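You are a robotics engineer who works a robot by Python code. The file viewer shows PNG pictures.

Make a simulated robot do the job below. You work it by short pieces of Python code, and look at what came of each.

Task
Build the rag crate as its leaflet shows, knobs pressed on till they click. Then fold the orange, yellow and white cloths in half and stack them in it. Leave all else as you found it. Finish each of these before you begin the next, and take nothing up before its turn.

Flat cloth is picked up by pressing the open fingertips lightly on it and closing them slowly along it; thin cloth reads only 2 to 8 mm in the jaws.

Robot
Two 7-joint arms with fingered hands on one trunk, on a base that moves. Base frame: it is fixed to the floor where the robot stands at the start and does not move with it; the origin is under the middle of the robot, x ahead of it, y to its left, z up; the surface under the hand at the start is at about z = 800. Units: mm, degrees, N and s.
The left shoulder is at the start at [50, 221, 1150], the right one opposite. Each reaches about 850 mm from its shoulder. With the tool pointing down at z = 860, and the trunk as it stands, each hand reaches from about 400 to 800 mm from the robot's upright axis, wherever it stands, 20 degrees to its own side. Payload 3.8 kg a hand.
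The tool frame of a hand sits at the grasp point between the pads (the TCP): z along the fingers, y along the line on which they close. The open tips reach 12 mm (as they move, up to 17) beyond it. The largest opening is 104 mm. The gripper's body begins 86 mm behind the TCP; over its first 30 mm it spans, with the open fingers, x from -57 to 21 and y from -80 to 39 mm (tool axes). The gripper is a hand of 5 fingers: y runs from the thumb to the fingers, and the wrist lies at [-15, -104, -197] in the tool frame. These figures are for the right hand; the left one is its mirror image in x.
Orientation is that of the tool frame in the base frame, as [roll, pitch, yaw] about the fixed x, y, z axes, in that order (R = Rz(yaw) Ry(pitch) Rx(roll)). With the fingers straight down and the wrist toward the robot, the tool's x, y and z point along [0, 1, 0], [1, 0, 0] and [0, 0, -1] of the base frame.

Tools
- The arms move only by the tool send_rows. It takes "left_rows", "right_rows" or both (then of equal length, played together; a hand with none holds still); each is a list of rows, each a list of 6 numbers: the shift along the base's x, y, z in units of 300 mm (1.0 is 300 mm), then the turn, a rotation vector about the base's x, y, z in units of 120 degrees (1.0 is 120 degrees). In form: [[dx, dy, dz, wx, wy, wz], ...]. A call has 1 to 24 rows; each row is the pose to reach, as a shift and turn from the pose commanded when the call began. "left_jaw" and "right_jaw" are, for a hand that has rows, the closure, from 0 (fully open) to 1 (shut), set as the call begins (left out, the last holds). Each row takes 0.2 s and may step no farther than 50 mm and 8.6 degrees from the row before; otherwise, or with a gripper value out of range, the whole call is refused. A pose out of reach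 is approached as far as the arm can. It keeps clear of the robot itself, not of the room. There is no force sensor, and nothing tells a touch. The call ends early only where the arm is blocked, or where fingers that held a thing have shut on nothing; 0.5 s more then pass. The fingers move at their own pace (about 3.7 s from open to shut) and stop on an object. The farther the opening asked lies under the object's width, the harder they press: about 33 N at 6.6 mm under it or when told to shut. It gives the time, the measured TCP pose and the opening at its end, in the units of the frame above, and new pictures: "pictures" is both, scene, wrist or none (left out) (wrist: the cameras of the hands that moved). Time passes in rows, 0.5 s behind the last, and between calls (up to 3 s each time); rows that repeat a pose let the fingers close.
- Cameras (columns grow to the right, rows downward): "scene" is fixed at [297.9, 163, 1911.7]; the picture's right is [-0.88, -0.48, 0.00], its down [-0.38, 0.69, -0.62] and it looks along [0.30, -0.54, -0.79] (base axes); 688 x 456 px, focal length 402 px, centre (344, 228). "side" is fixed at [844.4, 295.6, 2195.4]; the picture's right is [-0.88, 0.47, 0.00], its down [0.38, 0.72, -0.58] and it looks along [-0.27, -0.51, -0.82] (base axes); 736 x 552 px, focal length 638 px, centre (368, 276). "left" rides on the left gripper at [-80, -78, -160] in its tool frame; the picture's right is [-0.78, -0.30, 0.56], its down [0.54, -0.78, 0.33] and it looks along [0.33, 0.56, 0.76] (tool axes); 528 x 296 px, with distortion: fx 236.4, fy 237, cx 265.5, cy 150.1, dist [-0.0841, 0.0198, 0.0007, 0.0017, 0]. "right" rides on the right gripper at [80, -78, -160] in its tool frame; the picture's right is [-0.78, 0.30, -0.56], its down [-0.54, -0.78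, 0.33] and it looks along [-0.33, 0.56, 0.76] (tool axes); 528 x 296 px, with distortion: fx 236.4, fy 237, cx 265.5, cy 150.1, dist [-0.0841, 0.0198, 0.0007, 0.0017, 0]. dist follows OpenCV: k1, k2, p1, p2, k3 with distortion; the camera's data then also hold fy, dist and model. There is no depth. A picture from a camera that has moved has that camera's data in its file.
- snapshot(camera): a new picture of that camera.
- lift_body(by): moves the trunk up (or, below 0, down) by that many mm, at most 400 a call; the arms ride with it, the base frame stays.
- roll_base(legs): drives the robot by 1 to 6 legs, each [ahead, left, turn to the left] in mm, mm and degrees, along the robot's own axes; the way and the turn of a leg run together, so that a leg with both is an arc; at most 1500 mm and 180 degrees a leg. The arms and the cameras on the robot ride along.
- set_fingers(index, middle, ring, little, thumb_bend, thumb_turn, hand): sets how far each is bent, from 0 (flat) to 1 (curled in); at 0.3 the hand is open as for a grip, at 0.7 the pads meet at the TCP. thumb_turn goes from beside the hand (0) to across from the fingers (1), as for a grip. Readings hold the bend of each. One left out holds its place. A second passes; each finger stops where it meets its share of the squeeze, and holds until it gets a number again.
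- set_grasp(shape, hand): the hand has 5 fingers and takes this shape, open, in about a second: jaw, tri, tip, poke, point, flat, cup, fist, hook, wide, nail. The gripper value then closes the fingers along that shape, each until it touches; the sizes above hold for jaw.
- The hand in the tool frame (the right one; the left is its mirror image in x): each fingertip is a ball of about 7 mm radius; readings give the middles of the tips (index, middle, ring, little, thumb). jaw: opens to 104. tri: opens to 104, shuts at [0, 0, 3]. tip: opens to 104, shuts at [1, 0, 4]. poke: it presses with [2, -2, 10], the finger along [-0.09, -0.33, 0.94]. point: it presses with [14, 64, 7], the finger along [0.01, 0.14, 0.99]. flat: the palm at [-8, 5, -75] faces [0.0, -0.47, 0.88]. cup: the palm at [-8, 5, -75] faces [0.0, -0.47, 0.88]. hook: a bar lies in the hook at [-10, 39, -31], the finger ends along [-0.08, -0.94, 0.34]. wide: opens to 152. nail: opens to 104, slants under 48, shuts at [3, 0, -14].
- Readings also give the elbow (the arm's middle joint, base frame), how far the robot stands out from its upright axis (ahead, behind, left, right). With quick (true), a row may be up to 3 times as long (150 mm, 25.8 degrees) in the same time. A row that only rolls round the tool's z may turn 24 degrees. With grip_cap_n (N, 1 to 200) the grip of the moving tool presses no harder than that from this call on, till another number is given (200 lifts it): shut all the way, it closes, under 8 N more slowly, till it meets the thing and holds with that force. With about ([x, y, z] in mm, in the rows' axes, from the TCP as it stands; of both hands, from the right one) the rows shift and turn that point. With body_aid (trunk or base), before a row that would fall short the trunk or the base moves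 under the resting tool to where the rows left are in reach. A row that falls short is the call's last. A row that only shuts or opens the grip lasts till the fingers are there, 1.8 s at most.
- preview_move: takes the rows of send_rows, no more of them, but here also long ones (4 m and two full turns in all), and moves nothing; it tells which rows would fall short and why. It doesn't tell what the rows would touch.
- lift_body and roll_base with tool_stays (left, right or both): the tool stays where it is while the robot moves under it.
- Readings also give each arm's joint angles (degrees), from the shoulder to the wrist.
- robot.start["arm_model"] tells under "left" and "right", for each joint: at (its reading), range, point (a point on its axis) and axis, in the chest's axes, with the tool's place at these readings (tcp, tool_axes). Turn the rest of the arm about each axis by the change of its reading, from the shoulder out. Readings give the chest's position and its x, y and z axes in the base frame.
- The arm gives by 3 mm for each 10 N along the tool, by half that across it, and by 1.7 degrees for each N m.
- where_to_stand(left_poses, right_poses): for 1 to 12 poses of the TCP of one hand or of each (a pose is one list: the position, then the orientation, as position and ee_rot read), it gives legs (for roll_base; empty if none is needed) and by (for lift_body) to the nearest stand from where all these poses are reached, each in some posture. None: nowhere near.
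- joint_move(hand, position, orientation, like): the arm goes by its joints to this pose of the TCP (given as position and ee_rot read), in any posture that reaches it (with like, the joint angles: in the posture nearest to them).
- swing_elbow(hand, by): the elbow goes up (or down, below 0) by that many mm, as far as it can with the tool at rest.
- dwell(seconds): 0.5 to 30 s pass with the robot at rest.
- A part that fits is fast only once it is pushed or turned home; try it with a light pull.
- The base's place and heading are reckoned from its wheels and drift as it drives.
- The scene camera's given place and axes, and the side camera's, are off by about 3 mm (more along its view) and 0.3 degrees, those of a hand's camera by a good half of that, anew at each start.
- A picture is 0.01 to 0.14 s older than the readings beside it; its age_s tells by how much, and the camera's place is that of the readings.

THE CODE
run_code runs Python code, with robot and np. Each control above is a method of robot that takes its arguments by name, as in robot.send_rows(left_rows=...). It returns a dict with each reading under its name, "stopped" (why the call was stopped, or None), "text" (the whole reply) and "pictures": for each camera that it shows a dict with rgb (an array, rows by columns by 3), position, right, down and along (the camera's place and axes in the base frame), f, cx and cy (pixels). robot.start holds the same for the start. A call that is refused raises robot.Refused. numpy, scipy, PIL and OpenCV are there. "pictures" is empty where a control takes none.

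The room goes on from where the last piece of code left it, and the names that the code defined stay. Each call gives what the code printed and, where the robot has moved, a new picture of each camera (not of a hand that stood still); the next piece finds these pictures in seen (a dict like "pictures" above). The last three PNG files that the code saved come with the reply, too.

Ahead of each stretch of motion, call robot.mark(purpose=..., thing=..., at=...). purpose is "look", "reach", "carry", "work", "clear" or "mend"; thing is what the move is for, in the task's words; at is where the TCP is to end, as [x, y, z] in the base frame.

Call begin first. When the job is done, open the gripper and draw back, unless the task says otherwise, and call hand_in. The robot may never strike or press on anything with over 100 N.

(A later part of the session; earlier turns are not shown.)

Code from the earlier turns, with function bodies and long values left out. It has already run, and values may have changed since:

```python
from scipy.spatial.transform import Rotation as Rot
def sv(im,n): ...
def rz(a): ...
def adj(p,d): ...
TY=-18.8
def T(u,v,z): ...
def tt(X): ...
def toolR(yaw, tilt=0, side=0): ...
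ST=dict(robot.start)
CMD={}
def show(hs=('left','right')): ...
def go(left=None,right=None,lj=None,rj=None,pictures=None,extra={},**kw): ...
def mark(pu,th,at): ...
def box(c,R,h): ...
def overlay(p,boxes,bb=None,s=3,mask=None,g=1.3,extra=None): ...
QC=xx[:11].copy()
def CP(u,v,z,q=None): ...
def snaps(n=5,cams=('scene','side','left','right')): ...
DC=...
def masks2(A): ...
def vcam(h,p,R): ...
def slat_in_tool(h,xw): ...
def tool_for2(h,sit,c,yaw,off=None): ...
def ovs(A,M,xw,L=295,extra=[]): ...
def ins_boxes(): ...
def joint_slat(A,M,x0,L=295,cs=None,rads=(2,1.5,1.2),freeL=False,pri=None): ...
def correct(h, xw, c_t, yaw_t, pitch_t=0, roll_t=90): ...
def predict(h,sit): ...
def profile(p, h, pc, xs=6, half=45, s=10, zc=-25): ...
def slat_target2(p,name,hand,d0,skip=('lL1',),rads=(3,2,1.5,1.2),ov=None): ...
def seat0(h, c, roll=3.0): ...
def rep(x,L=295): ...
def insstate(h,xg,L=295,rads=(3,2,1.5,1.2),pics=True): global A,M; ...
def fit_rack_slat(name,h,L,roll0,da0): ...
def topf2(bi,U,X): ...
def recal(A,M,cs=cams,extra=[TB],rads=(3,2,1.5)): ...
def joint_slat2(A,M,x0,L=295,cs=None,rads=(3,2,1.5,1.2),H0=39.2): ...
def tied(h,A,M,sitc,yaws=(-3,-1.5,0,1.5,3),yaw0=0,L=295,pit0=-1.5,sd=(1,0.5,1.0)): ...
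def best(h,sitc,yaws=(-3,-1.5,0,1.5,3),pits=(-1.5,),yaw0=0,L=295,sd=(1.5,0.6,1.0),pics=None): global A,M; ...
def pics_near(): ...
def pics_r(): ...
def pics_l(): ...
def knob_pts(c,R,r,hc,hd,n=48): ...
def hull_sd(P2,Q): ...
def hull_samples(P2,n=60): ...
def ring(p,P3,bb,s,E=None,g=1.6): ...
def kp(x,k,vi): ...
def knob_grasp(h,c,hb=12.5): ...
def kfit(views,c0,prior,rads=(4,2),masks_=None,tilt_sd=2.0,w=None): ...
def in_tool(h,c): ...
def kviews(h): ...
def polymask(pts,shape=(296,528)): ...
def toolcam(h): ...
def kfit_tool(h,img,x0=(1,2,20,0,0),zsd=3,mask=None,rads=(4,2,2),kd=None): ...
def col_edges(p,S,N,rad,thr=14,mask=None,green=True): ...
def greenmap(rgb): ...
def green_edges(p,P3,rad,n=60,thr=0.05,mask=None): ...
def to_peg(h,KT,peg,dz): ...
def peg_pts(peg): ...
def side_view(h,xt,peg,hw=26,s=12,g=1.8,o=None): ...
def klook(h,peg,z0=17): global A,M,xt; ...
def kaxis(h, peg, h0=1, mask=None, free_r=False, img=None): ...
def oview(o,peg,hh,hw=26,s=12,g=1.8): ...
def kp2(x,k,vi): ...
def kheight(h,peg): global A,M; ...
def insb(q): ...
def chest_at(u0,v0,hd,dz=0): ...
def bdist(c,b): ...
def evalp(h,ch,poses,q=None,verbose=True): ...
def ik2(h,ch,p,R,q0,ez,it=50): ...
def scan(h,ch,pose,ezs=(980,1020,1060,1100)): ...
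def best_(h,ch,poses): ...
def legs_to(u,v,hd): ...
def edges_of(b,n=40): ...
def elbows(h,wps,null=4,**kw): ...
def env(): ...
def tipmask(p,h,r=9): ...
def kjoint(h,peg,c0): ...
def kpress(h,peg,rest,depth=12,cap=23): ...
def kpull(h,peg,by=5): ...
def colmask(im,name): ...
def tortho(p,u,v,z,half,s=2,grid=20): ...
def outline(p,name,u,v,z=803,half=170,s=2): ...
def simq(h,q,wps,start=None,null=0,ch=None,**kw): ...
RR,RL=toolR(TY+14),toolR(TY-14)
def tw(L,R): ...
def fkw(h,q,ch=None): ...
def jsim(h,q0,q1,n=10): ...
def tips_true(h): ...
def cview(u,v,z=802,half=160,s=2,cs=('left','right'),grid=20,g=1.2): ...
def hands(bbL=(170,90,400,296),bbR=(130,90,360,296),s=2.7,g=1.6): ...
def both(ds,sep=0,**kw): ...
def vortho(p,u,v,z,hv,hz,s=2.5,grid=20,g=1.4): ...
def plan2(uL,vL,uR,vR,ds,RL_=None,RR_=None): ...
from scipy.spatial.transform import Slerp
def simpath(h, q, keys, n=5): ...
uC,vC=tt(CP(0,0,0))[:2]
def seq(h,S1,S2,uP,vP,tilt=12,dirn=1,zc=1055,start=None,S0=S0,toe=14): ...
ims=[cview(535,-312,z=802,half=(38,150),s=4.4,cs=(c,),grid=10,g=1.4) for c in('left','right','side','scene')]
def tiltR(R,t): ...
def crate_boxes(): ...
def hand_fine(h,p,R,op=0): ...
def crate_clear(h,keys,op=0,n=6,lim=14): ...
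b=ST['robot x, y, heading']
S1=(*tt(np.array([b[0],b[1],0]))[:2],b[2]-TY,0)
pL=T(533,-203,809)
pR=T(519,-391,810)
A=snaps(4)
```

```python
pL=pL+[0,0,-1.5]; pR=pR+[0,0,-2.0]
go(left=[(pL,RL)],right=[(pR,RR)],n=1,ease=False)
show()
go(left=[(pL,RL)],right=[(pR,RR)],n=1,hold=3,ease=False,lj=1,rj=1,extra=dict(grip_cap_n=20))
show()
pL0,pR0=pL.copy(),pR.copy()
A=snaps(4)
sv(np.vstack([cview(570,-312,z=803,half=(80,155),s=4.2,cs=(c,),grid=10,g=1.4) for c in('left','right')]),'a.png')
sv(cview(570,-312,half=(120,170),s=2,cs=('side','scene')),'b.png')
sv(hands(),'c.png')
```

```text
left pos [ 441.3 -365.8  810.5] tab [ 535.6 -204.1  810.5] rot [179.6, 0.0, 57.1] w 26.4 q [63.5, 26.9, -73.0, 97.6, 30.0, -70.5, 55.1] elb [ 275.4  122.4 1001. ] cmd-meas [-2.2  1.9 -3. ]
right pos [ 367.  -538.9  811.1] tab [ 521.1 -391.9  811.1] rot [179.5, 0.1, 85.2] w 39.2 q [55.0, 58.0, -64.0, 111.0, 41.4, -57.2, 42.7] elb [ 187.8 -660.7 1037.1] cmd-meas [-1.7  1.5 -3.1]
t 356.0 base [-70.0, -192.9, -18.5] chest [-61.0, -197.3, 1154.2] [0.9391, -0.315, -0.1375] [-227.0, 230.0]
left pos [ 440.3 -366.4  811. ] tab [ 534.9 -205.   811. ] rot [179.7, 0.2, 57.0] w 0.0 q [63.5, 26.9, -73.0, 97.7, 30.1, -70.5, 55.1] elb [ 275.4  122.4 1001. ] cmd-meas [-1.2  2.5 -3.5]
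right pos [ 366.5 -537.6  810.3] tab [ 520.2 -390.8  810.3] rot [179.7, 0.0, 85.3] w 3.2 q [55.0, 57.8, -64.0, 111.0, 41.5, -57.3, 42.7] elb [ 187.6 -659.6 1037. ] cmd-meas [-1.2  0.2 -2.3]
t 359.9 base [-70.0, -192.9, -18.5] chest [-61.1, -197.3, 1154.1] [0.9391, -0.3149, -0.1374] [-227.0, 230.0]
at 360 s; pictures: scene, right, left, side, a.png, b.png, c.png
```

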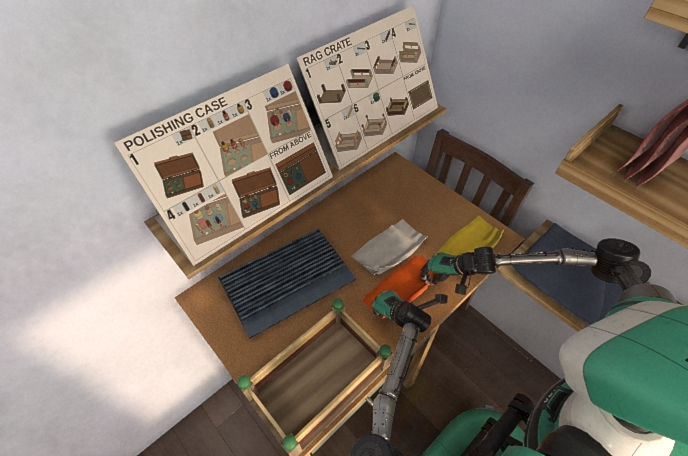

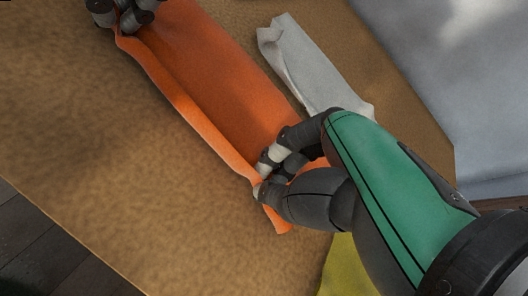

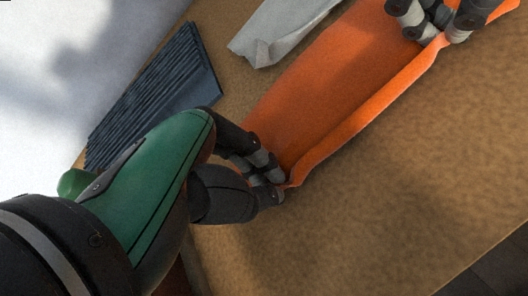

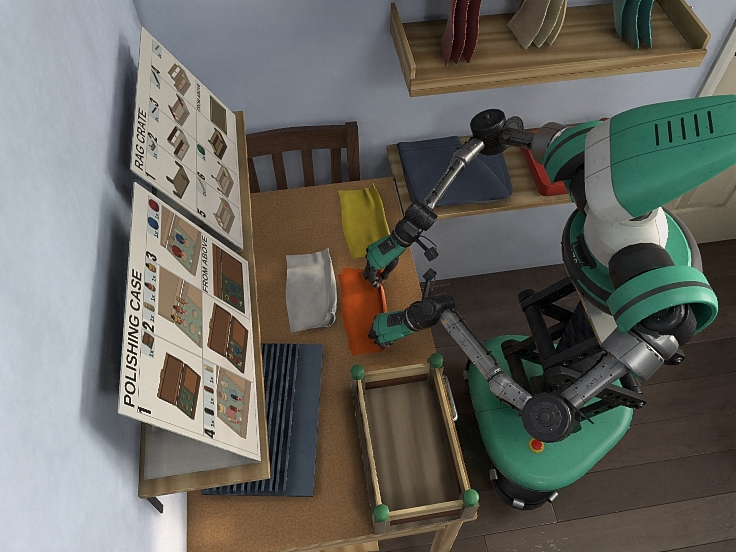

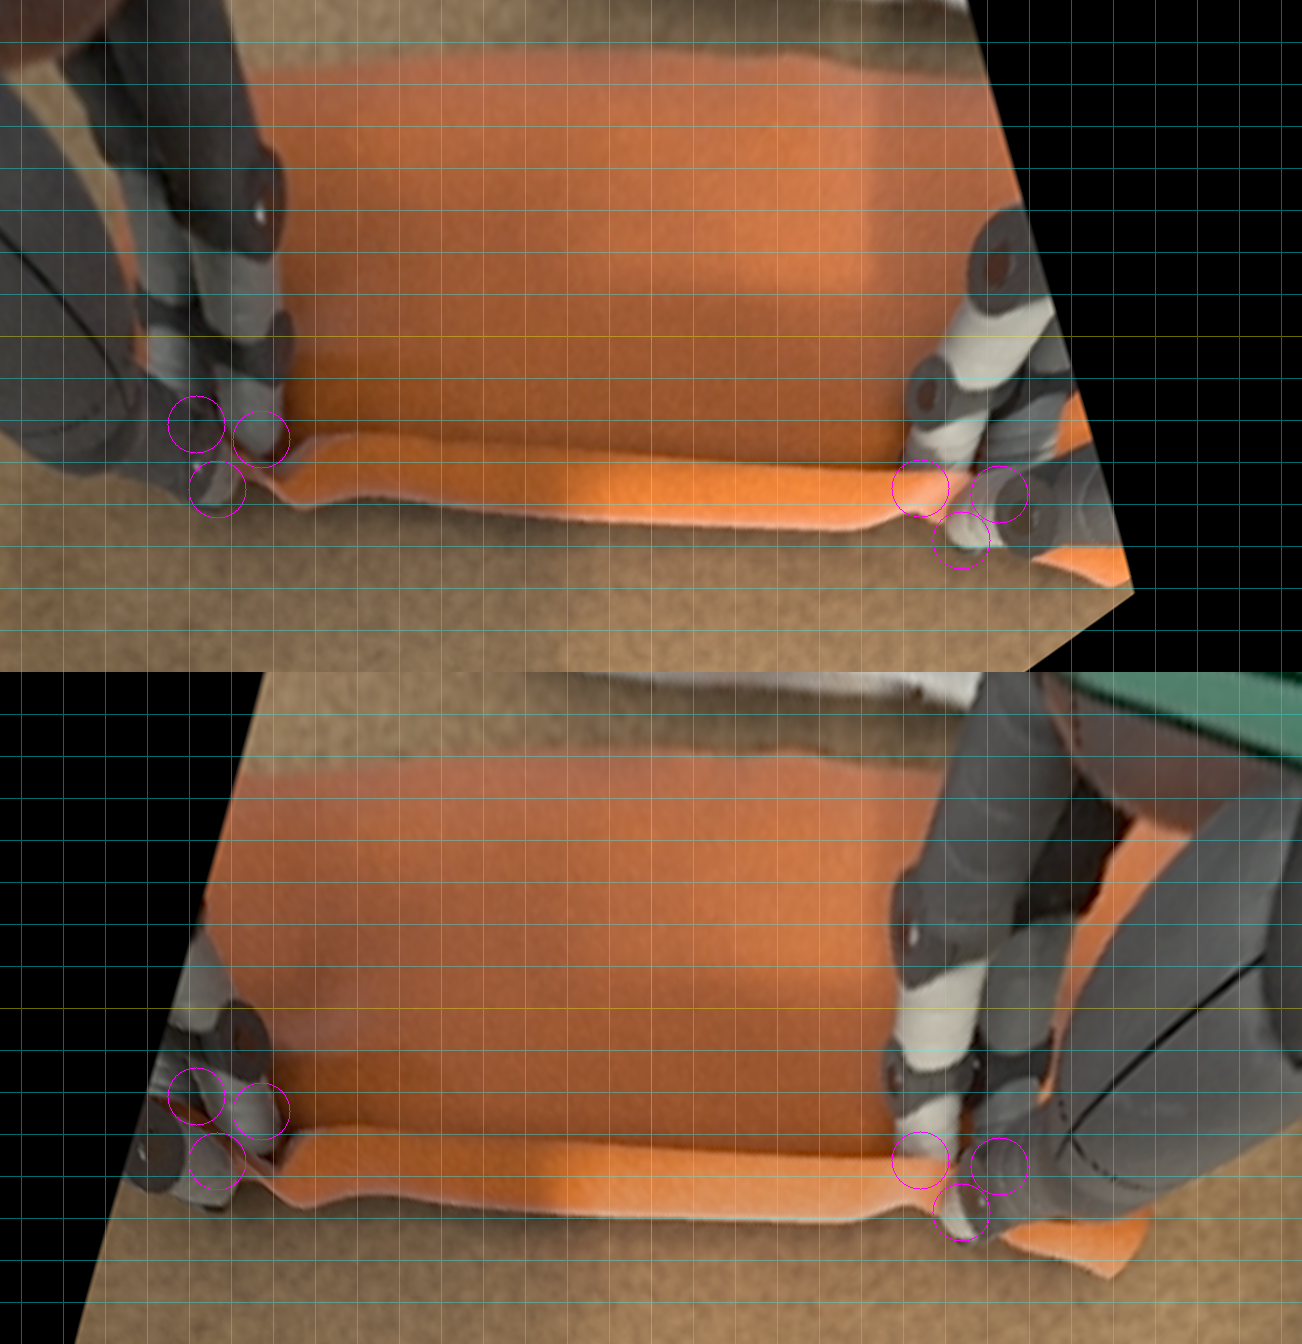

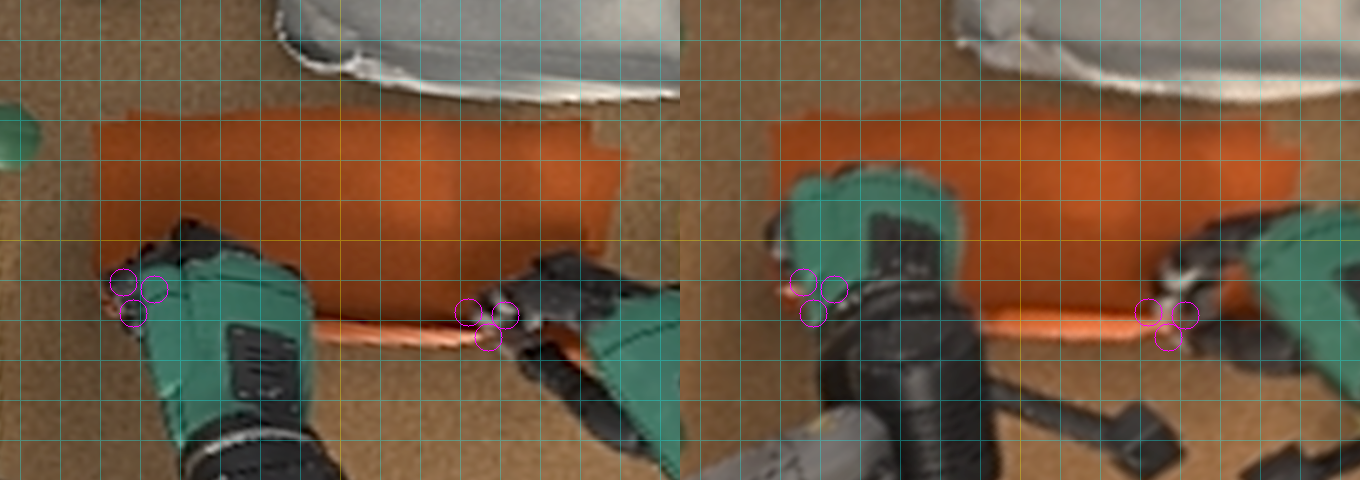

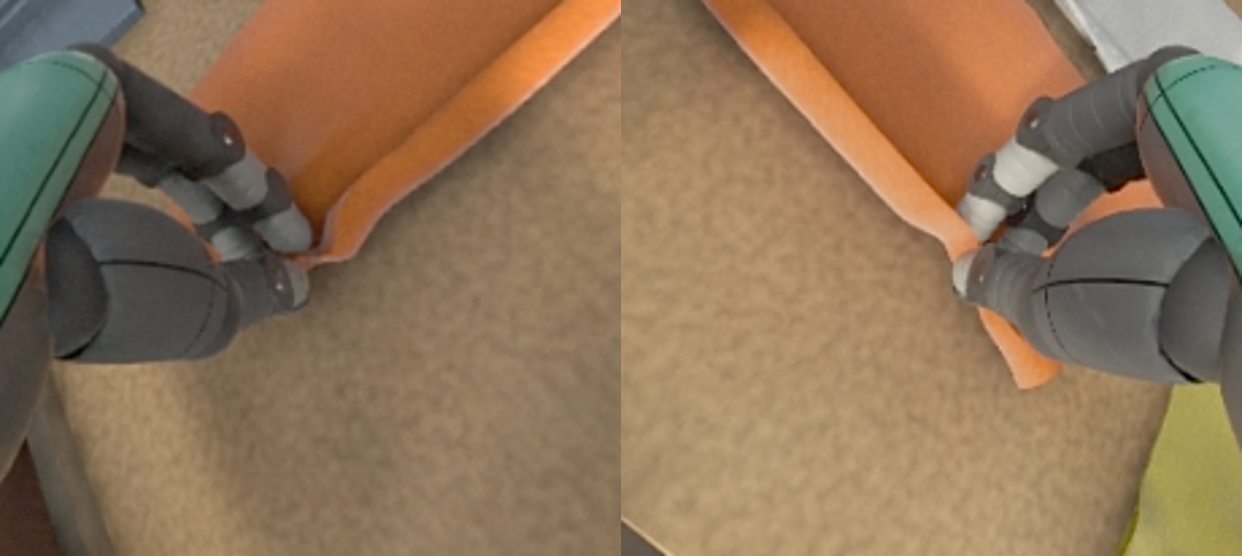

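```python
mark('carry','orange cloth',CP(-40,-92,832))
both([(8,0,48)],n=3)
show()
A=snaps(3)
sv(cview(570,-312,half=(120,170),s=2,cs=('left','right')),'a.png')
sv(cview(570,-312,half=(120,170),s=2,cs=('side','scene')),'b.png')
sv(hands(),'c.png')
```

```text
left pos [ 447.4 -368.   854.5] tab [ 542.1 -204.2  854.5] rot [-179.9, 0.1, 57.1] w 0.0 q [67.9, 26.9, -71.0, 99.3, 35.1, -75.0, 53.6] elb [ 286.8  122.9 1020. ] cmd-meas [-0.7  1.5  1. ]
right pos [ 373.5 -541.4  854.6] tab [ 528.  -392.1  854.6] rot [-179.9, 0.0, 85.2] w 1.2 q [59.1, 58.3, -61.2, 112.6, 47.2, -62.7, 40.3] elb [ 194.7 -661.6 1049.1] cmd-meas [-0.6  1.4  1.4]
t 361.6 base [-70.0, -192.9, -18.5] chest [-59.5, -198.0, 1153.5] [0.9388, -0.3148, -0.1396] [-227.0, 230.0]
at 362 s; pictures: scene, right, left, side, a.png, b.png, c.png
```

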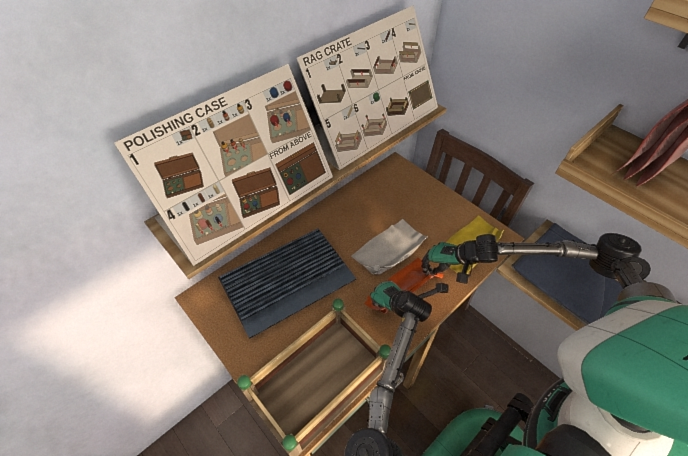

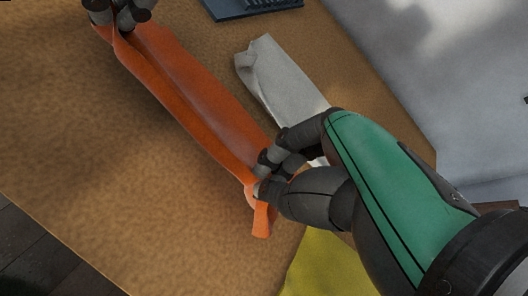

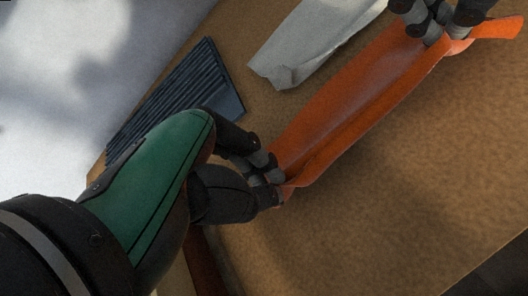

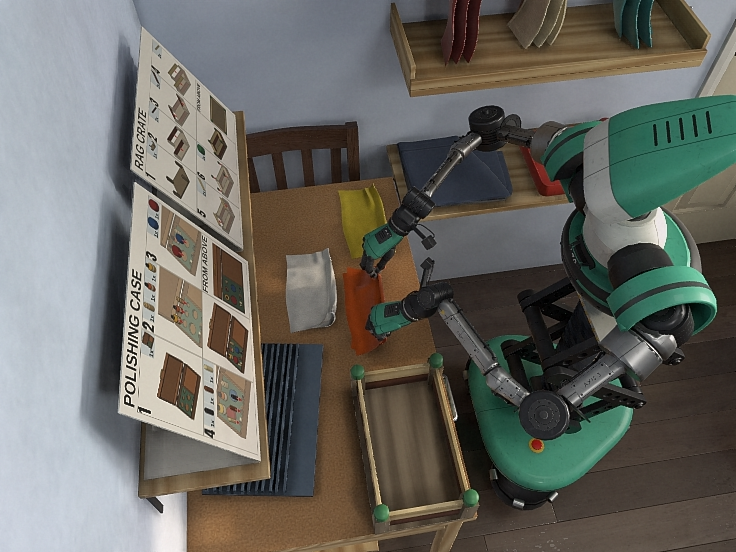

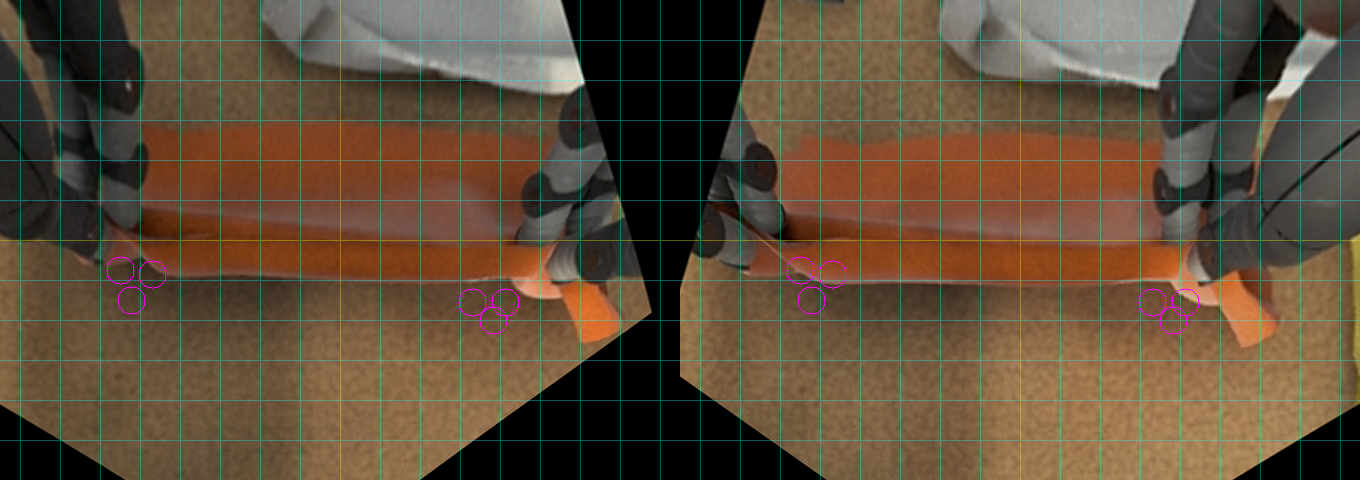

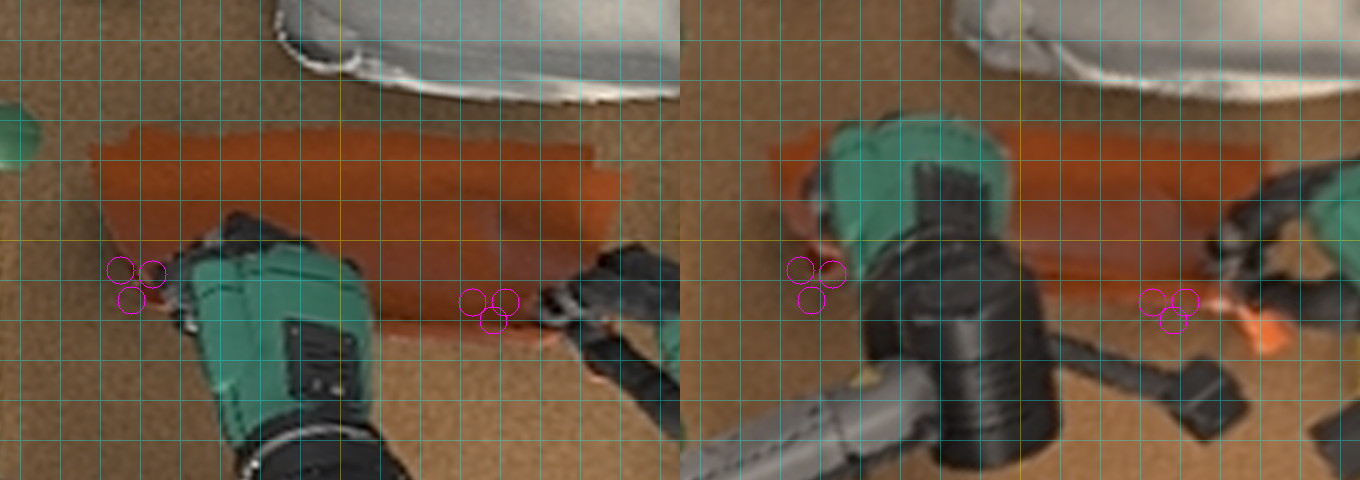

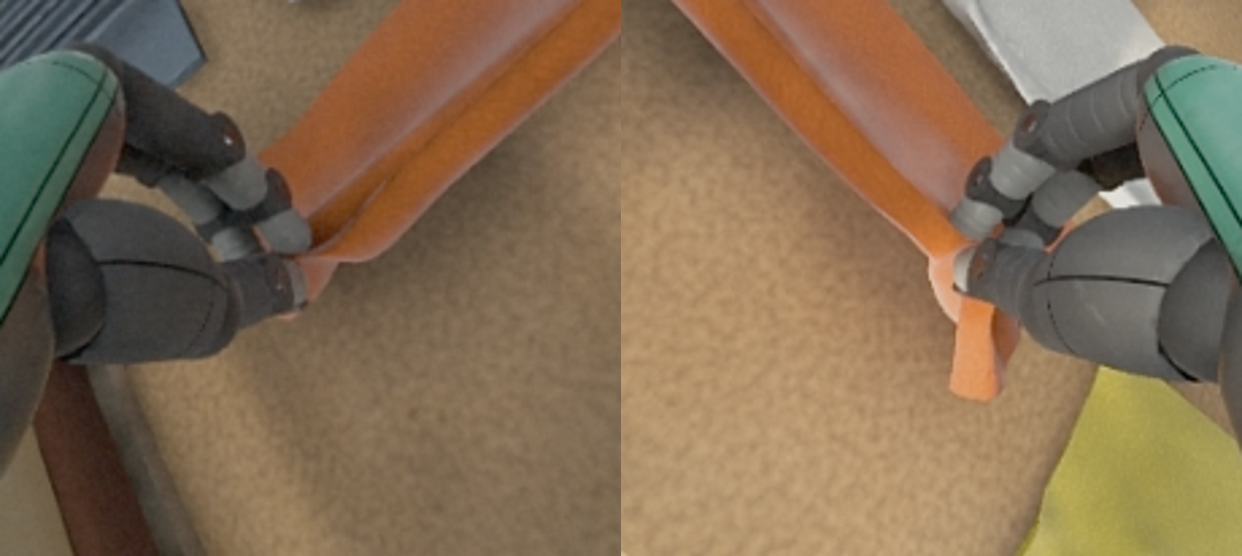

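```python
def leanR(R,a): return rz(TY)@Rot.from_euler('x',a,degrees=True).as_matrix()@rz(-TY)@R   # a>0: top leans to the right
def pair(c,tilt=0,lean=0,HV=None):
    d=T(HV[0],HV[1],0) if HV is not None else T(*HALF,0)
    return (c+d,leanR(tiltR(RL,tilt),lean)),(c-d,leanR(tiltR(RR,tilt),lean))
def stand(): 
    b=ST['robot x, y, heading']; return (*tt(np.array([b[0],b[1],0]))[:2],b[2]-TY,0)
def chk(W,op=0):
    for i,h in enumerate(('left','right')):
        K_=[(*CMD[h],stand())]+[(*pair(*w)[i],stand()) for w in W]
        q,o=simpath(h,ST[h+'_joint angles'],K_); print(h,[x[:3] for x in o],o[-1][4:]); print('  ',crate_clear(h,K_,lim=12),'OPEN',crate_clear(h,K_[-1:]*2,op=24,n=1,lim=10))
def gop(W,**kw): return go(left=[pair(*w)[0] for w in W],right=[pair(*w)[1] for w in W],**kw)
print(tt(leanR(RL,8)@np.array([0,0,-100.])))
HALF=(6,95)
W1=[(T(548,-297,950),4,0),(T(548,-255,1030),9,3),(CP(15,-80,1035),10,8),(CP(65,10,1032),8,8),(CP(108,11,1015),4,8),(CP(108,11,968),0,8)]
W2=[(CP(55,11,918),-5,8),(CP(5,11,866),-14,8),(CP(-34,11,834),-20,8)]
chk(W1+W2)
```

```text
[ -0.  -13.9  99. ]
left [(33, 6, 128), (27, 6, 153), (29, 6, 177), (35, 4, 237), (45, 6, 217), (45, 6, 190), (46, 6, 173), (44, 6, 158), (43, 6, 152)] ([169, 271, 1077], [62, 66, -59, 91, 71, -72, 9])
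   {('lit_p', 'post+1+1'): (-2, np.float64(7.8)), ('ring_p', 'post+1+1'): (8, np.float64(7.8)), ('lit_p', 'short+1'): (2, np.float64(9.0)), ('lit_k', 'short+1'): (6, np.float64(9.0)), ('palm3', 'short+1'): (10, np.float64(9.0)), ('rl', 'short+1'): (12, np.float64(9.0))} OPEN {('lit_k', 'short+1'): (6, np.float64(1.0)), ('lit_p', 'short+1'): (2, np.float64(1.0))}
right [(29, 4, 70), (26, 4, 63), (28, 4, 69), (17, 2, 154), (10, 2, 203), (8, 2, 211), (10, 2, 182), (15, 2, 158), (17, 2, 145)] ([306, -372, 1021], [70, -5, -69, 66, 47, -75, 53])
   {('lit_p', 'post+1-1'): (5, np.float64(7.7)), ('palm3', 'short-1'): (4, np.float64(9.0)), ('lit_k', 'short-1'): (5, np.float64(9.0)), ('rl', 'short-1'): (11, np.float64(9.0))} OPEN {('palm3', 'short-1'): (4, np.float64(1.0)), ('thumbmid', 'long-1'): (9, np.float64(0.0)), ('lit_k', 'short-1'): (5, np.float64(1.0))}
at 362 s; pictures: none, as the robot has not moved
```

```python
W1=[(T(548,-297,950),4,0),(T(548,-255,1030),9,3),(CP(15,-80,1035),10,8),(CP(65,10,1032),8,8),(CP(108,12,1015),4,8),(CP(108,12,972),0,8)]
r=gop(W1,step=34); show()
A=snaps(4)
def cover(c,bb=None,s=2.5): return overlay(adj(A[c],DC[c]),list(crate_boxes().values()),bb,s,g=1.4)
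sv(np.vstack([cover('left',s=2.3),cover('right',s=2.3)]),'a.png')
sv(np.hstack([overlay(A['scene'],[],(215,270,415,456),3.4,g=1.4),overlay(A['side'],[],(300,340,500,526),3.4,g=1.4)]),'b.png')
```

```text
left pos [673.3 -48.8 970.8] tab [653.1 170.8 970.8] rot [-177.8, -7.6, 57.1] w 0.0 q [78.7, 52.0, -55.0, 71.7, 65.9, -69.4, -2.5] elb [ 238.3  231.1 1099.9] cmd-meas [-1.4  1.5  1.2]
right pos [ 600.2 -224.1  971.2] tab [640.4 -18.7 971.2] rot [178.1, -8.0, 85.3] w 1.2 q [96.1, -12.6, -83.0, 41.5, 61.5, -59.8, 48.1] elb [ 325.8 -333.8 1144. ] cmd-meas [-0.8  0.8  0.8]
t 366.3 base [-70.0, -192.9, -18.5] chest [-59.3, -198.2, 1155.0] [0.9389, -0.3149, -0.1388] [-227.0, 230.0]
at 371 s; pictures: scene, right, left, side, a.png, b.png
```

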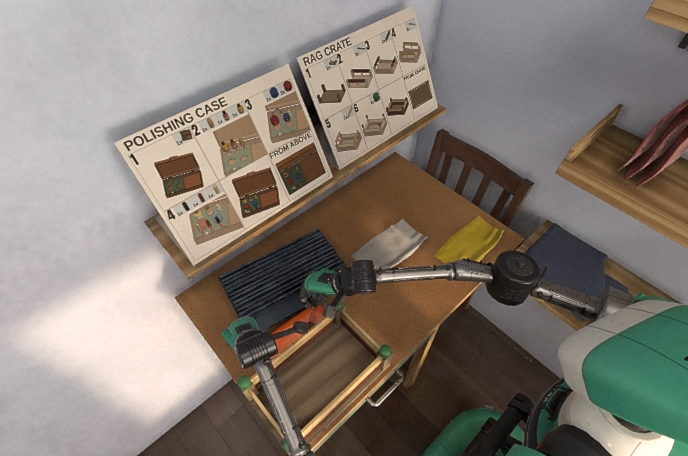

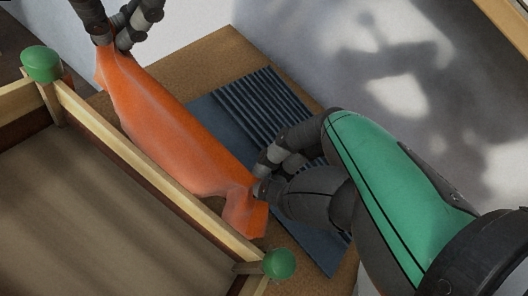

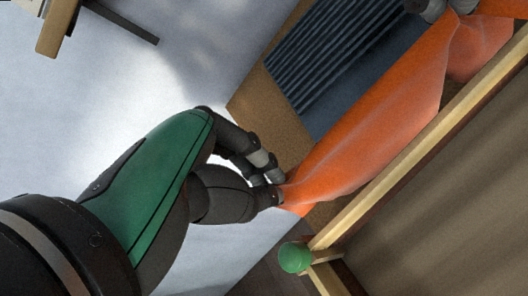

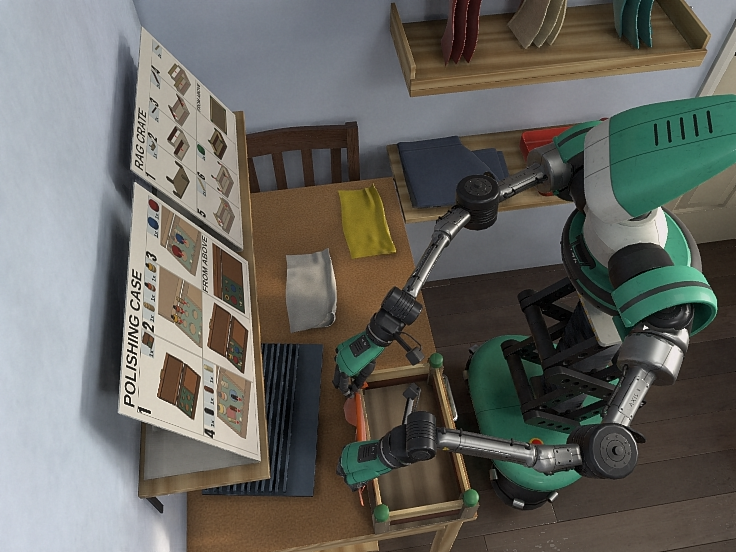

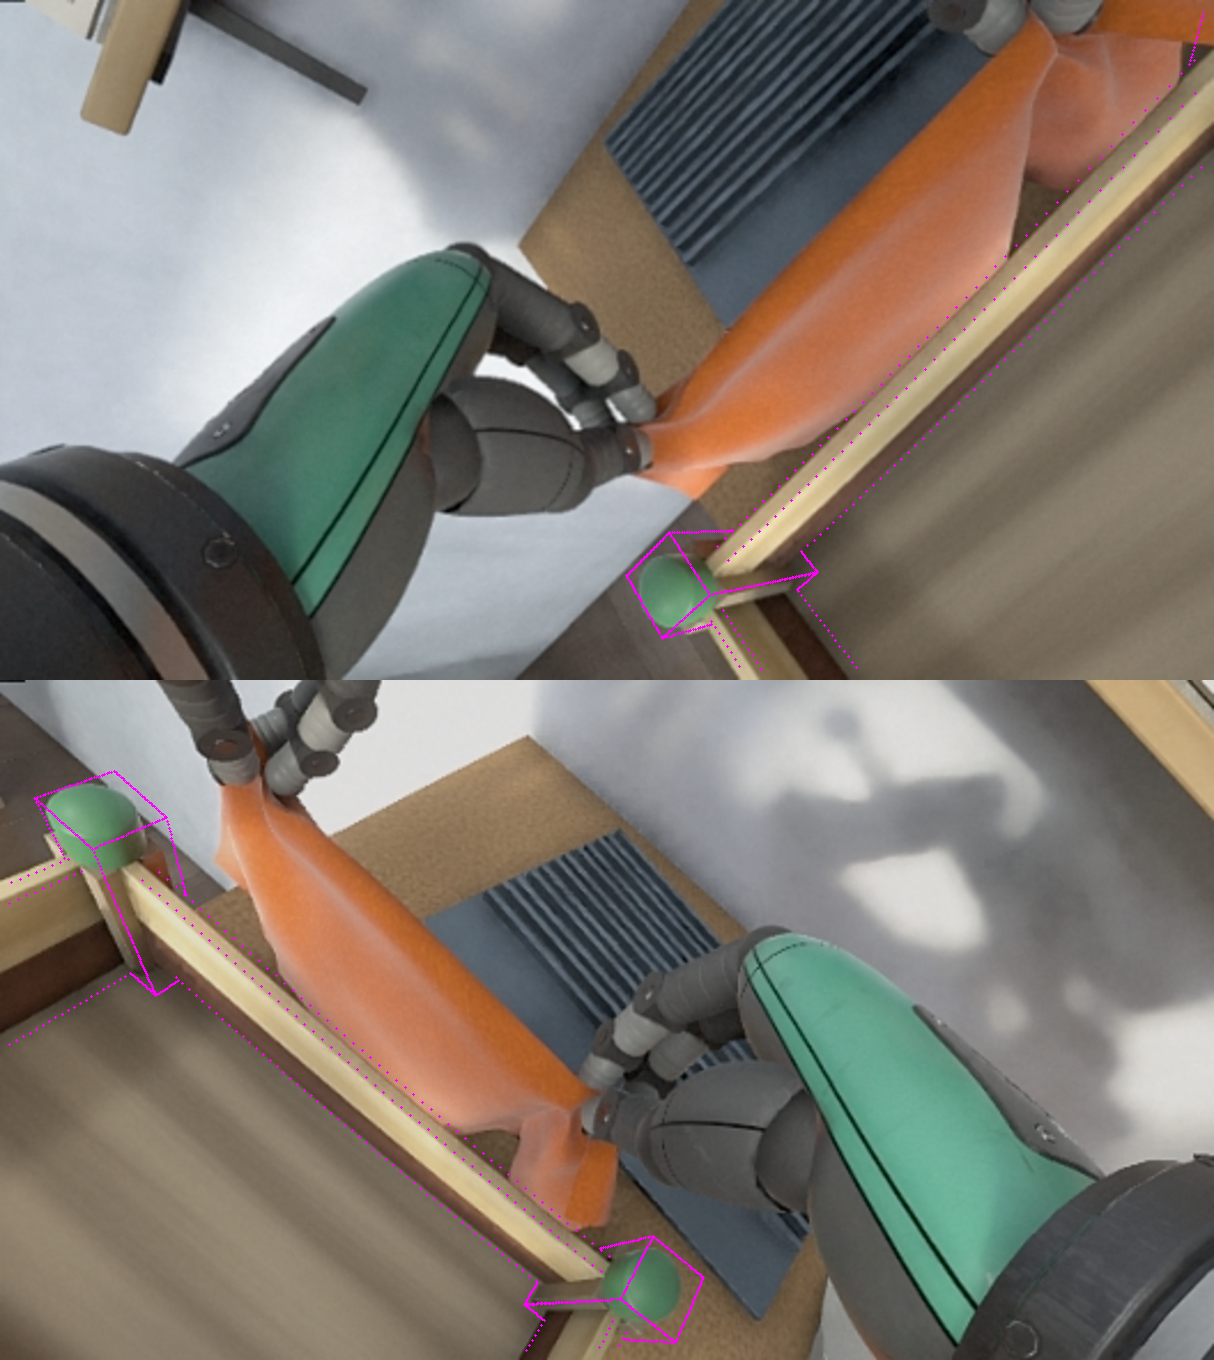

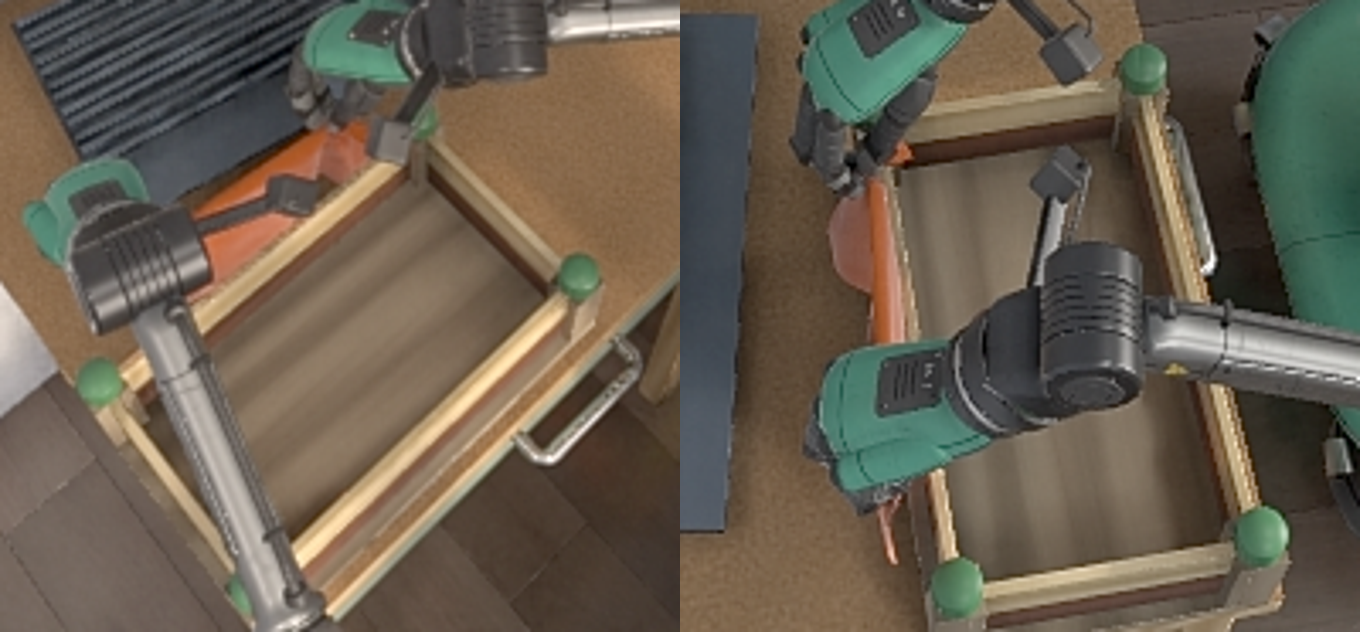

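```python
W2=[(CP(52,10,922),-4,8),(CP(-8,9,870),-12,8),(CP(-34,9,836),-20,8)]
chk(W2)
r=gop(W2,step=20); show()
A=snaps(4)
def crv(cs=('left','right'),z=816,s=2): 
    return cview(uC,vC,z=z,half=(110,170),s=s,cs=cs,g=1.4)
sv(crv(),'a.png')
sv(np.hstack([overlay(A['scene'],[],(215,270,415,456),3.4,g=1.4),overlay(A['side'],[],(300,340,500,526),3.4,g=1.4)]),'b.png')
```

```text
left [(46, 6, 178), (46, 6, 171), (43, 6, 154)] ([170, 271, 1079], [63, 66, -60, 91, 71, -72, 9])
   {('lit_p', 'post+1+1'): (10, np.float64(1.8)), ('lit_p', 'short+1'): (4, np.float64(3.0)), ('lit_k', 'short+1'): (9, np.float64(3.0))} OPEN {('lit_k', 'short+1'): (9, np.float64(1.0)), ('lit_p', 'short+1'): (4, np.float64(1.0))}
right [(12, 2, 195), (19, 2, 186), (21, 2, 168)] ([328, -386, 1074], [83, -2, -88, 66, 65, -66, 60])
   {('lit_p', 'short-1'): (10, np.float64(2.3)), ('lit_k', 'short-1'): (3, np.float64(3.0)), ('palm3', 'short-1'): (3, np.float64(3.0)), ('rl', 'short-1'): (9, np.float64(3.0))} OPEN {('palm3', 'short-1'): (3, np.float64(0.0)), ('thumbmid', 'long-1'): (9, np.float64(0.0)), ('lit_k', 'short-1'): (3, np.float64(0.0)), ('rl', 'short-1'): (9, np.float64(1.0))}
left pos [538.3  -5.9 835.5] tab [511.5 167.9 835.5] rot [-159.1, -3.1, 57.9] w 0.0 q [61.4, 65.4, -57.9, 91.1, 70.1, -73.0, 8.7] elb [ 170.   270.2 1074.9] cmd-meas [-1.9  1.   0.5]
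right pos [ 464.7 -182.1  834.3] tab [498.6 -22.6 834.3] rot [-162.2, -12.7, 84.6] w 1.2 q [82.3, -1.9, -86.9, 66.4, 64.6, -66.0, 59.6] elb [ 328.3 -386.9 1071. ] cmd-meas [-0.9  1.2  1.7]
t 375.0 base [-70.0, -192.9, -18.5] chest [-58.9, -197.9, 1153.4] [0.9388, -0.3148, -0.14] [-227.0, 230.0]
at 375 s; pictures: scene, right, left, side, a.png, b.png
```

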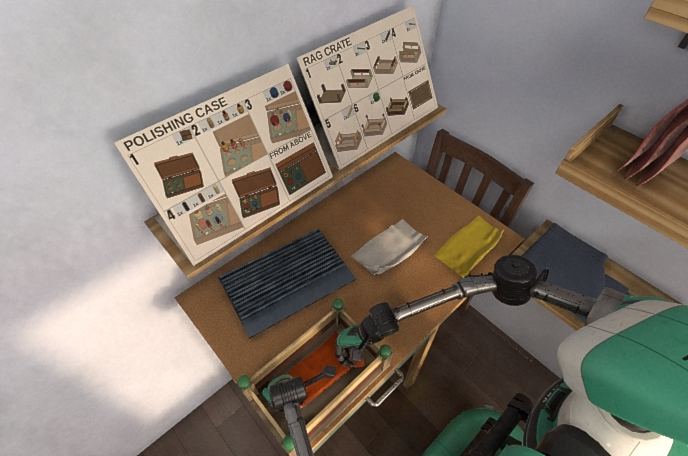

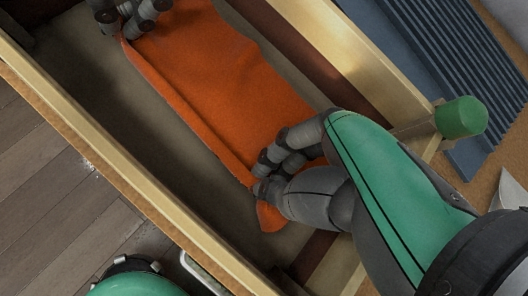

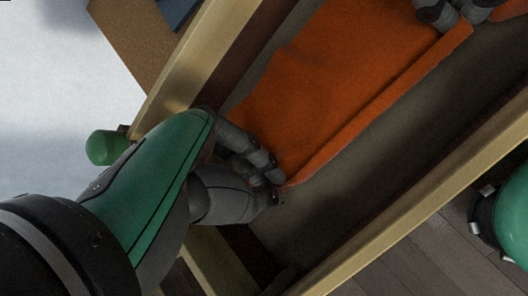

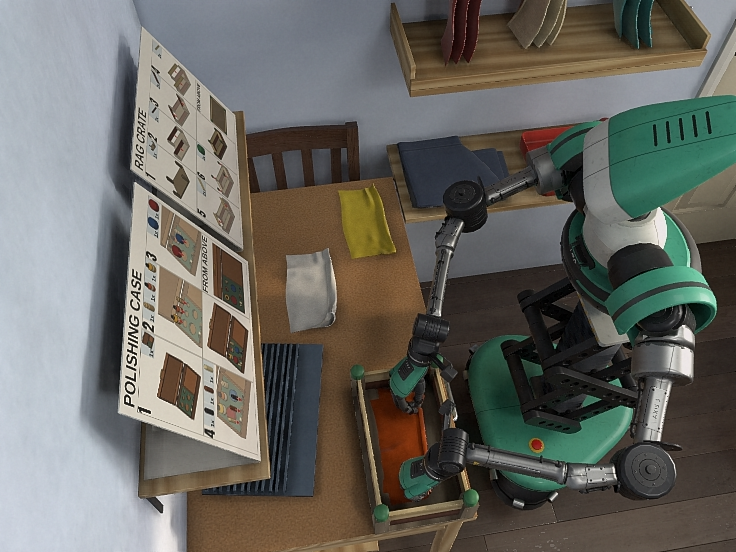

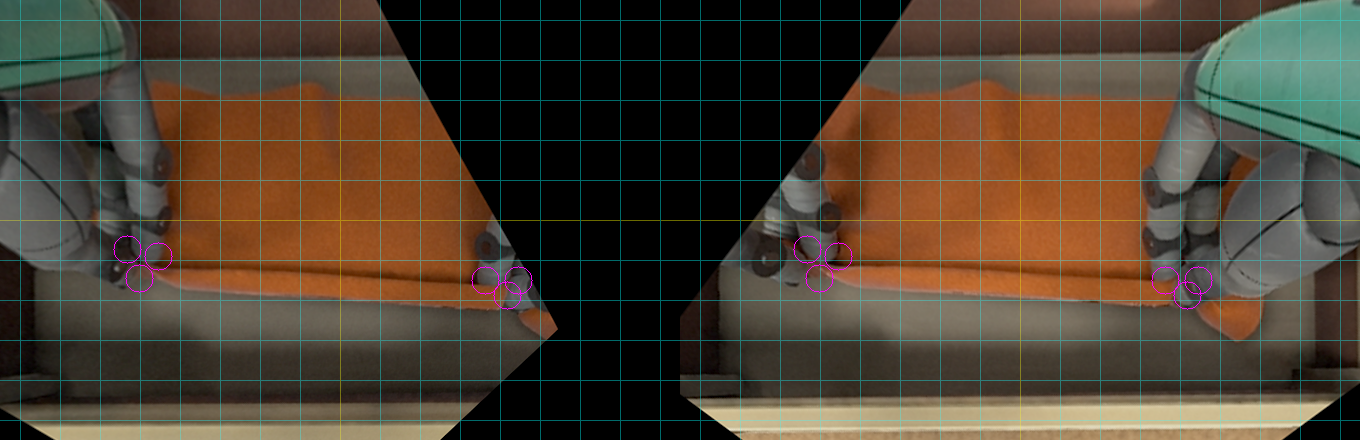

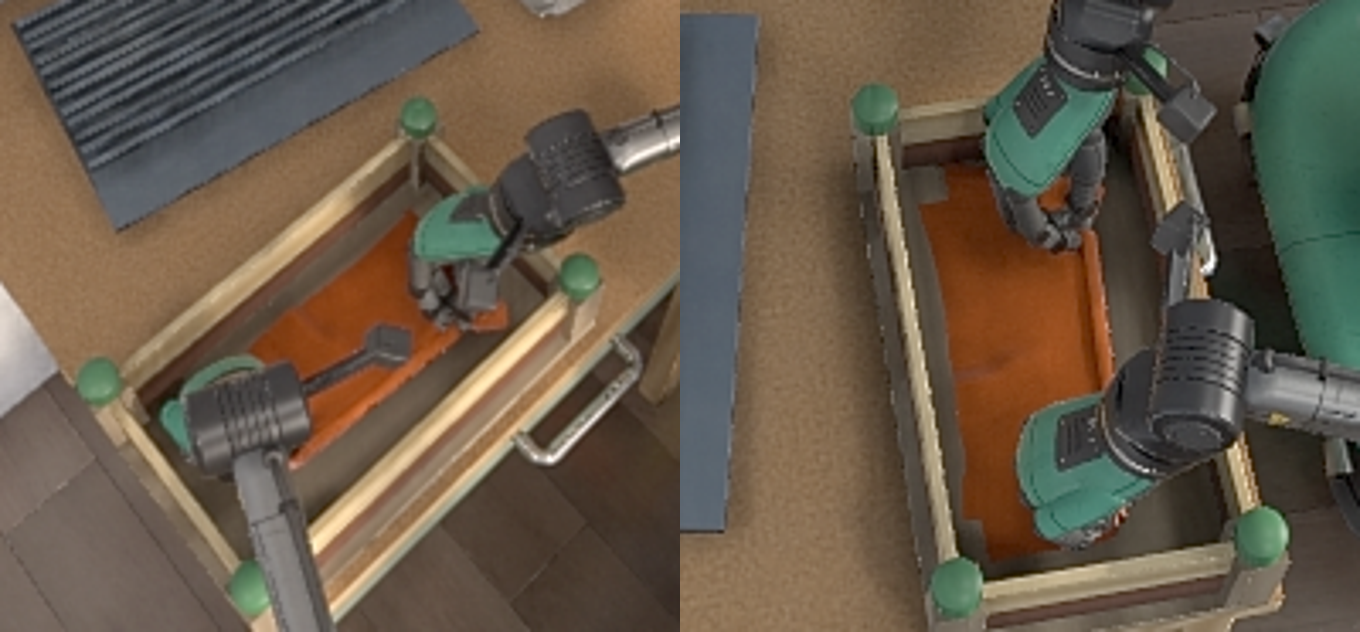

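```python
mark('clear','orange cloth',CP(-20,-86,945))
j=1-26/104
gop([(CP(-38,9,833),-20,8)],n=1,hold=2,ease=False,lj=j,rj=j)
gop([(CP(-34,9,880),-16,8),(CP(-18,6,945),-4,4)],n=4)
show()
A=snaps(4)
sv(crv(),'a.png')
sv(np.hstack([overlay(A['scene'],[],(215,270,415,456),3.4,g=1.4),overlay(A['side'],[],(300,340,500,526),3.4,g=1.4)]),'b.png')
```

```text
left pos [551.2 -14.1 945.2] tab [526.3 164.3 945.2] rot [-175.1, -2.7, 57.1] w 26.8 q [62.8, 75.7, -49.7, 102.7, 75.5, -66.4, 9.6] elb [ 132.   292.2 1111.1] cmd-meas [-0.6  1.3 -0.2]
right pos [ 479.3 -190.9  943.6] tab [515.2 -26.3 943.6] rot [-177.1, -4.8, 85.2] w 26.0 q [94.7, -0.2, -87.2, 78.7, 56.4, -74.4, 70.2] elb [ 338.5 -396.  1135. ] cmd-meas [-1.3  2.1  1.4]
t 378.1 base [-70.0, -192.9, -18.5] chest [-59.4, -198.0, 1155.1] [0.939, -0.3149, -0.1384] [-227.0, 230.0]
at 378 s; pictures: scene, right, left, side, a.png, b.png
```

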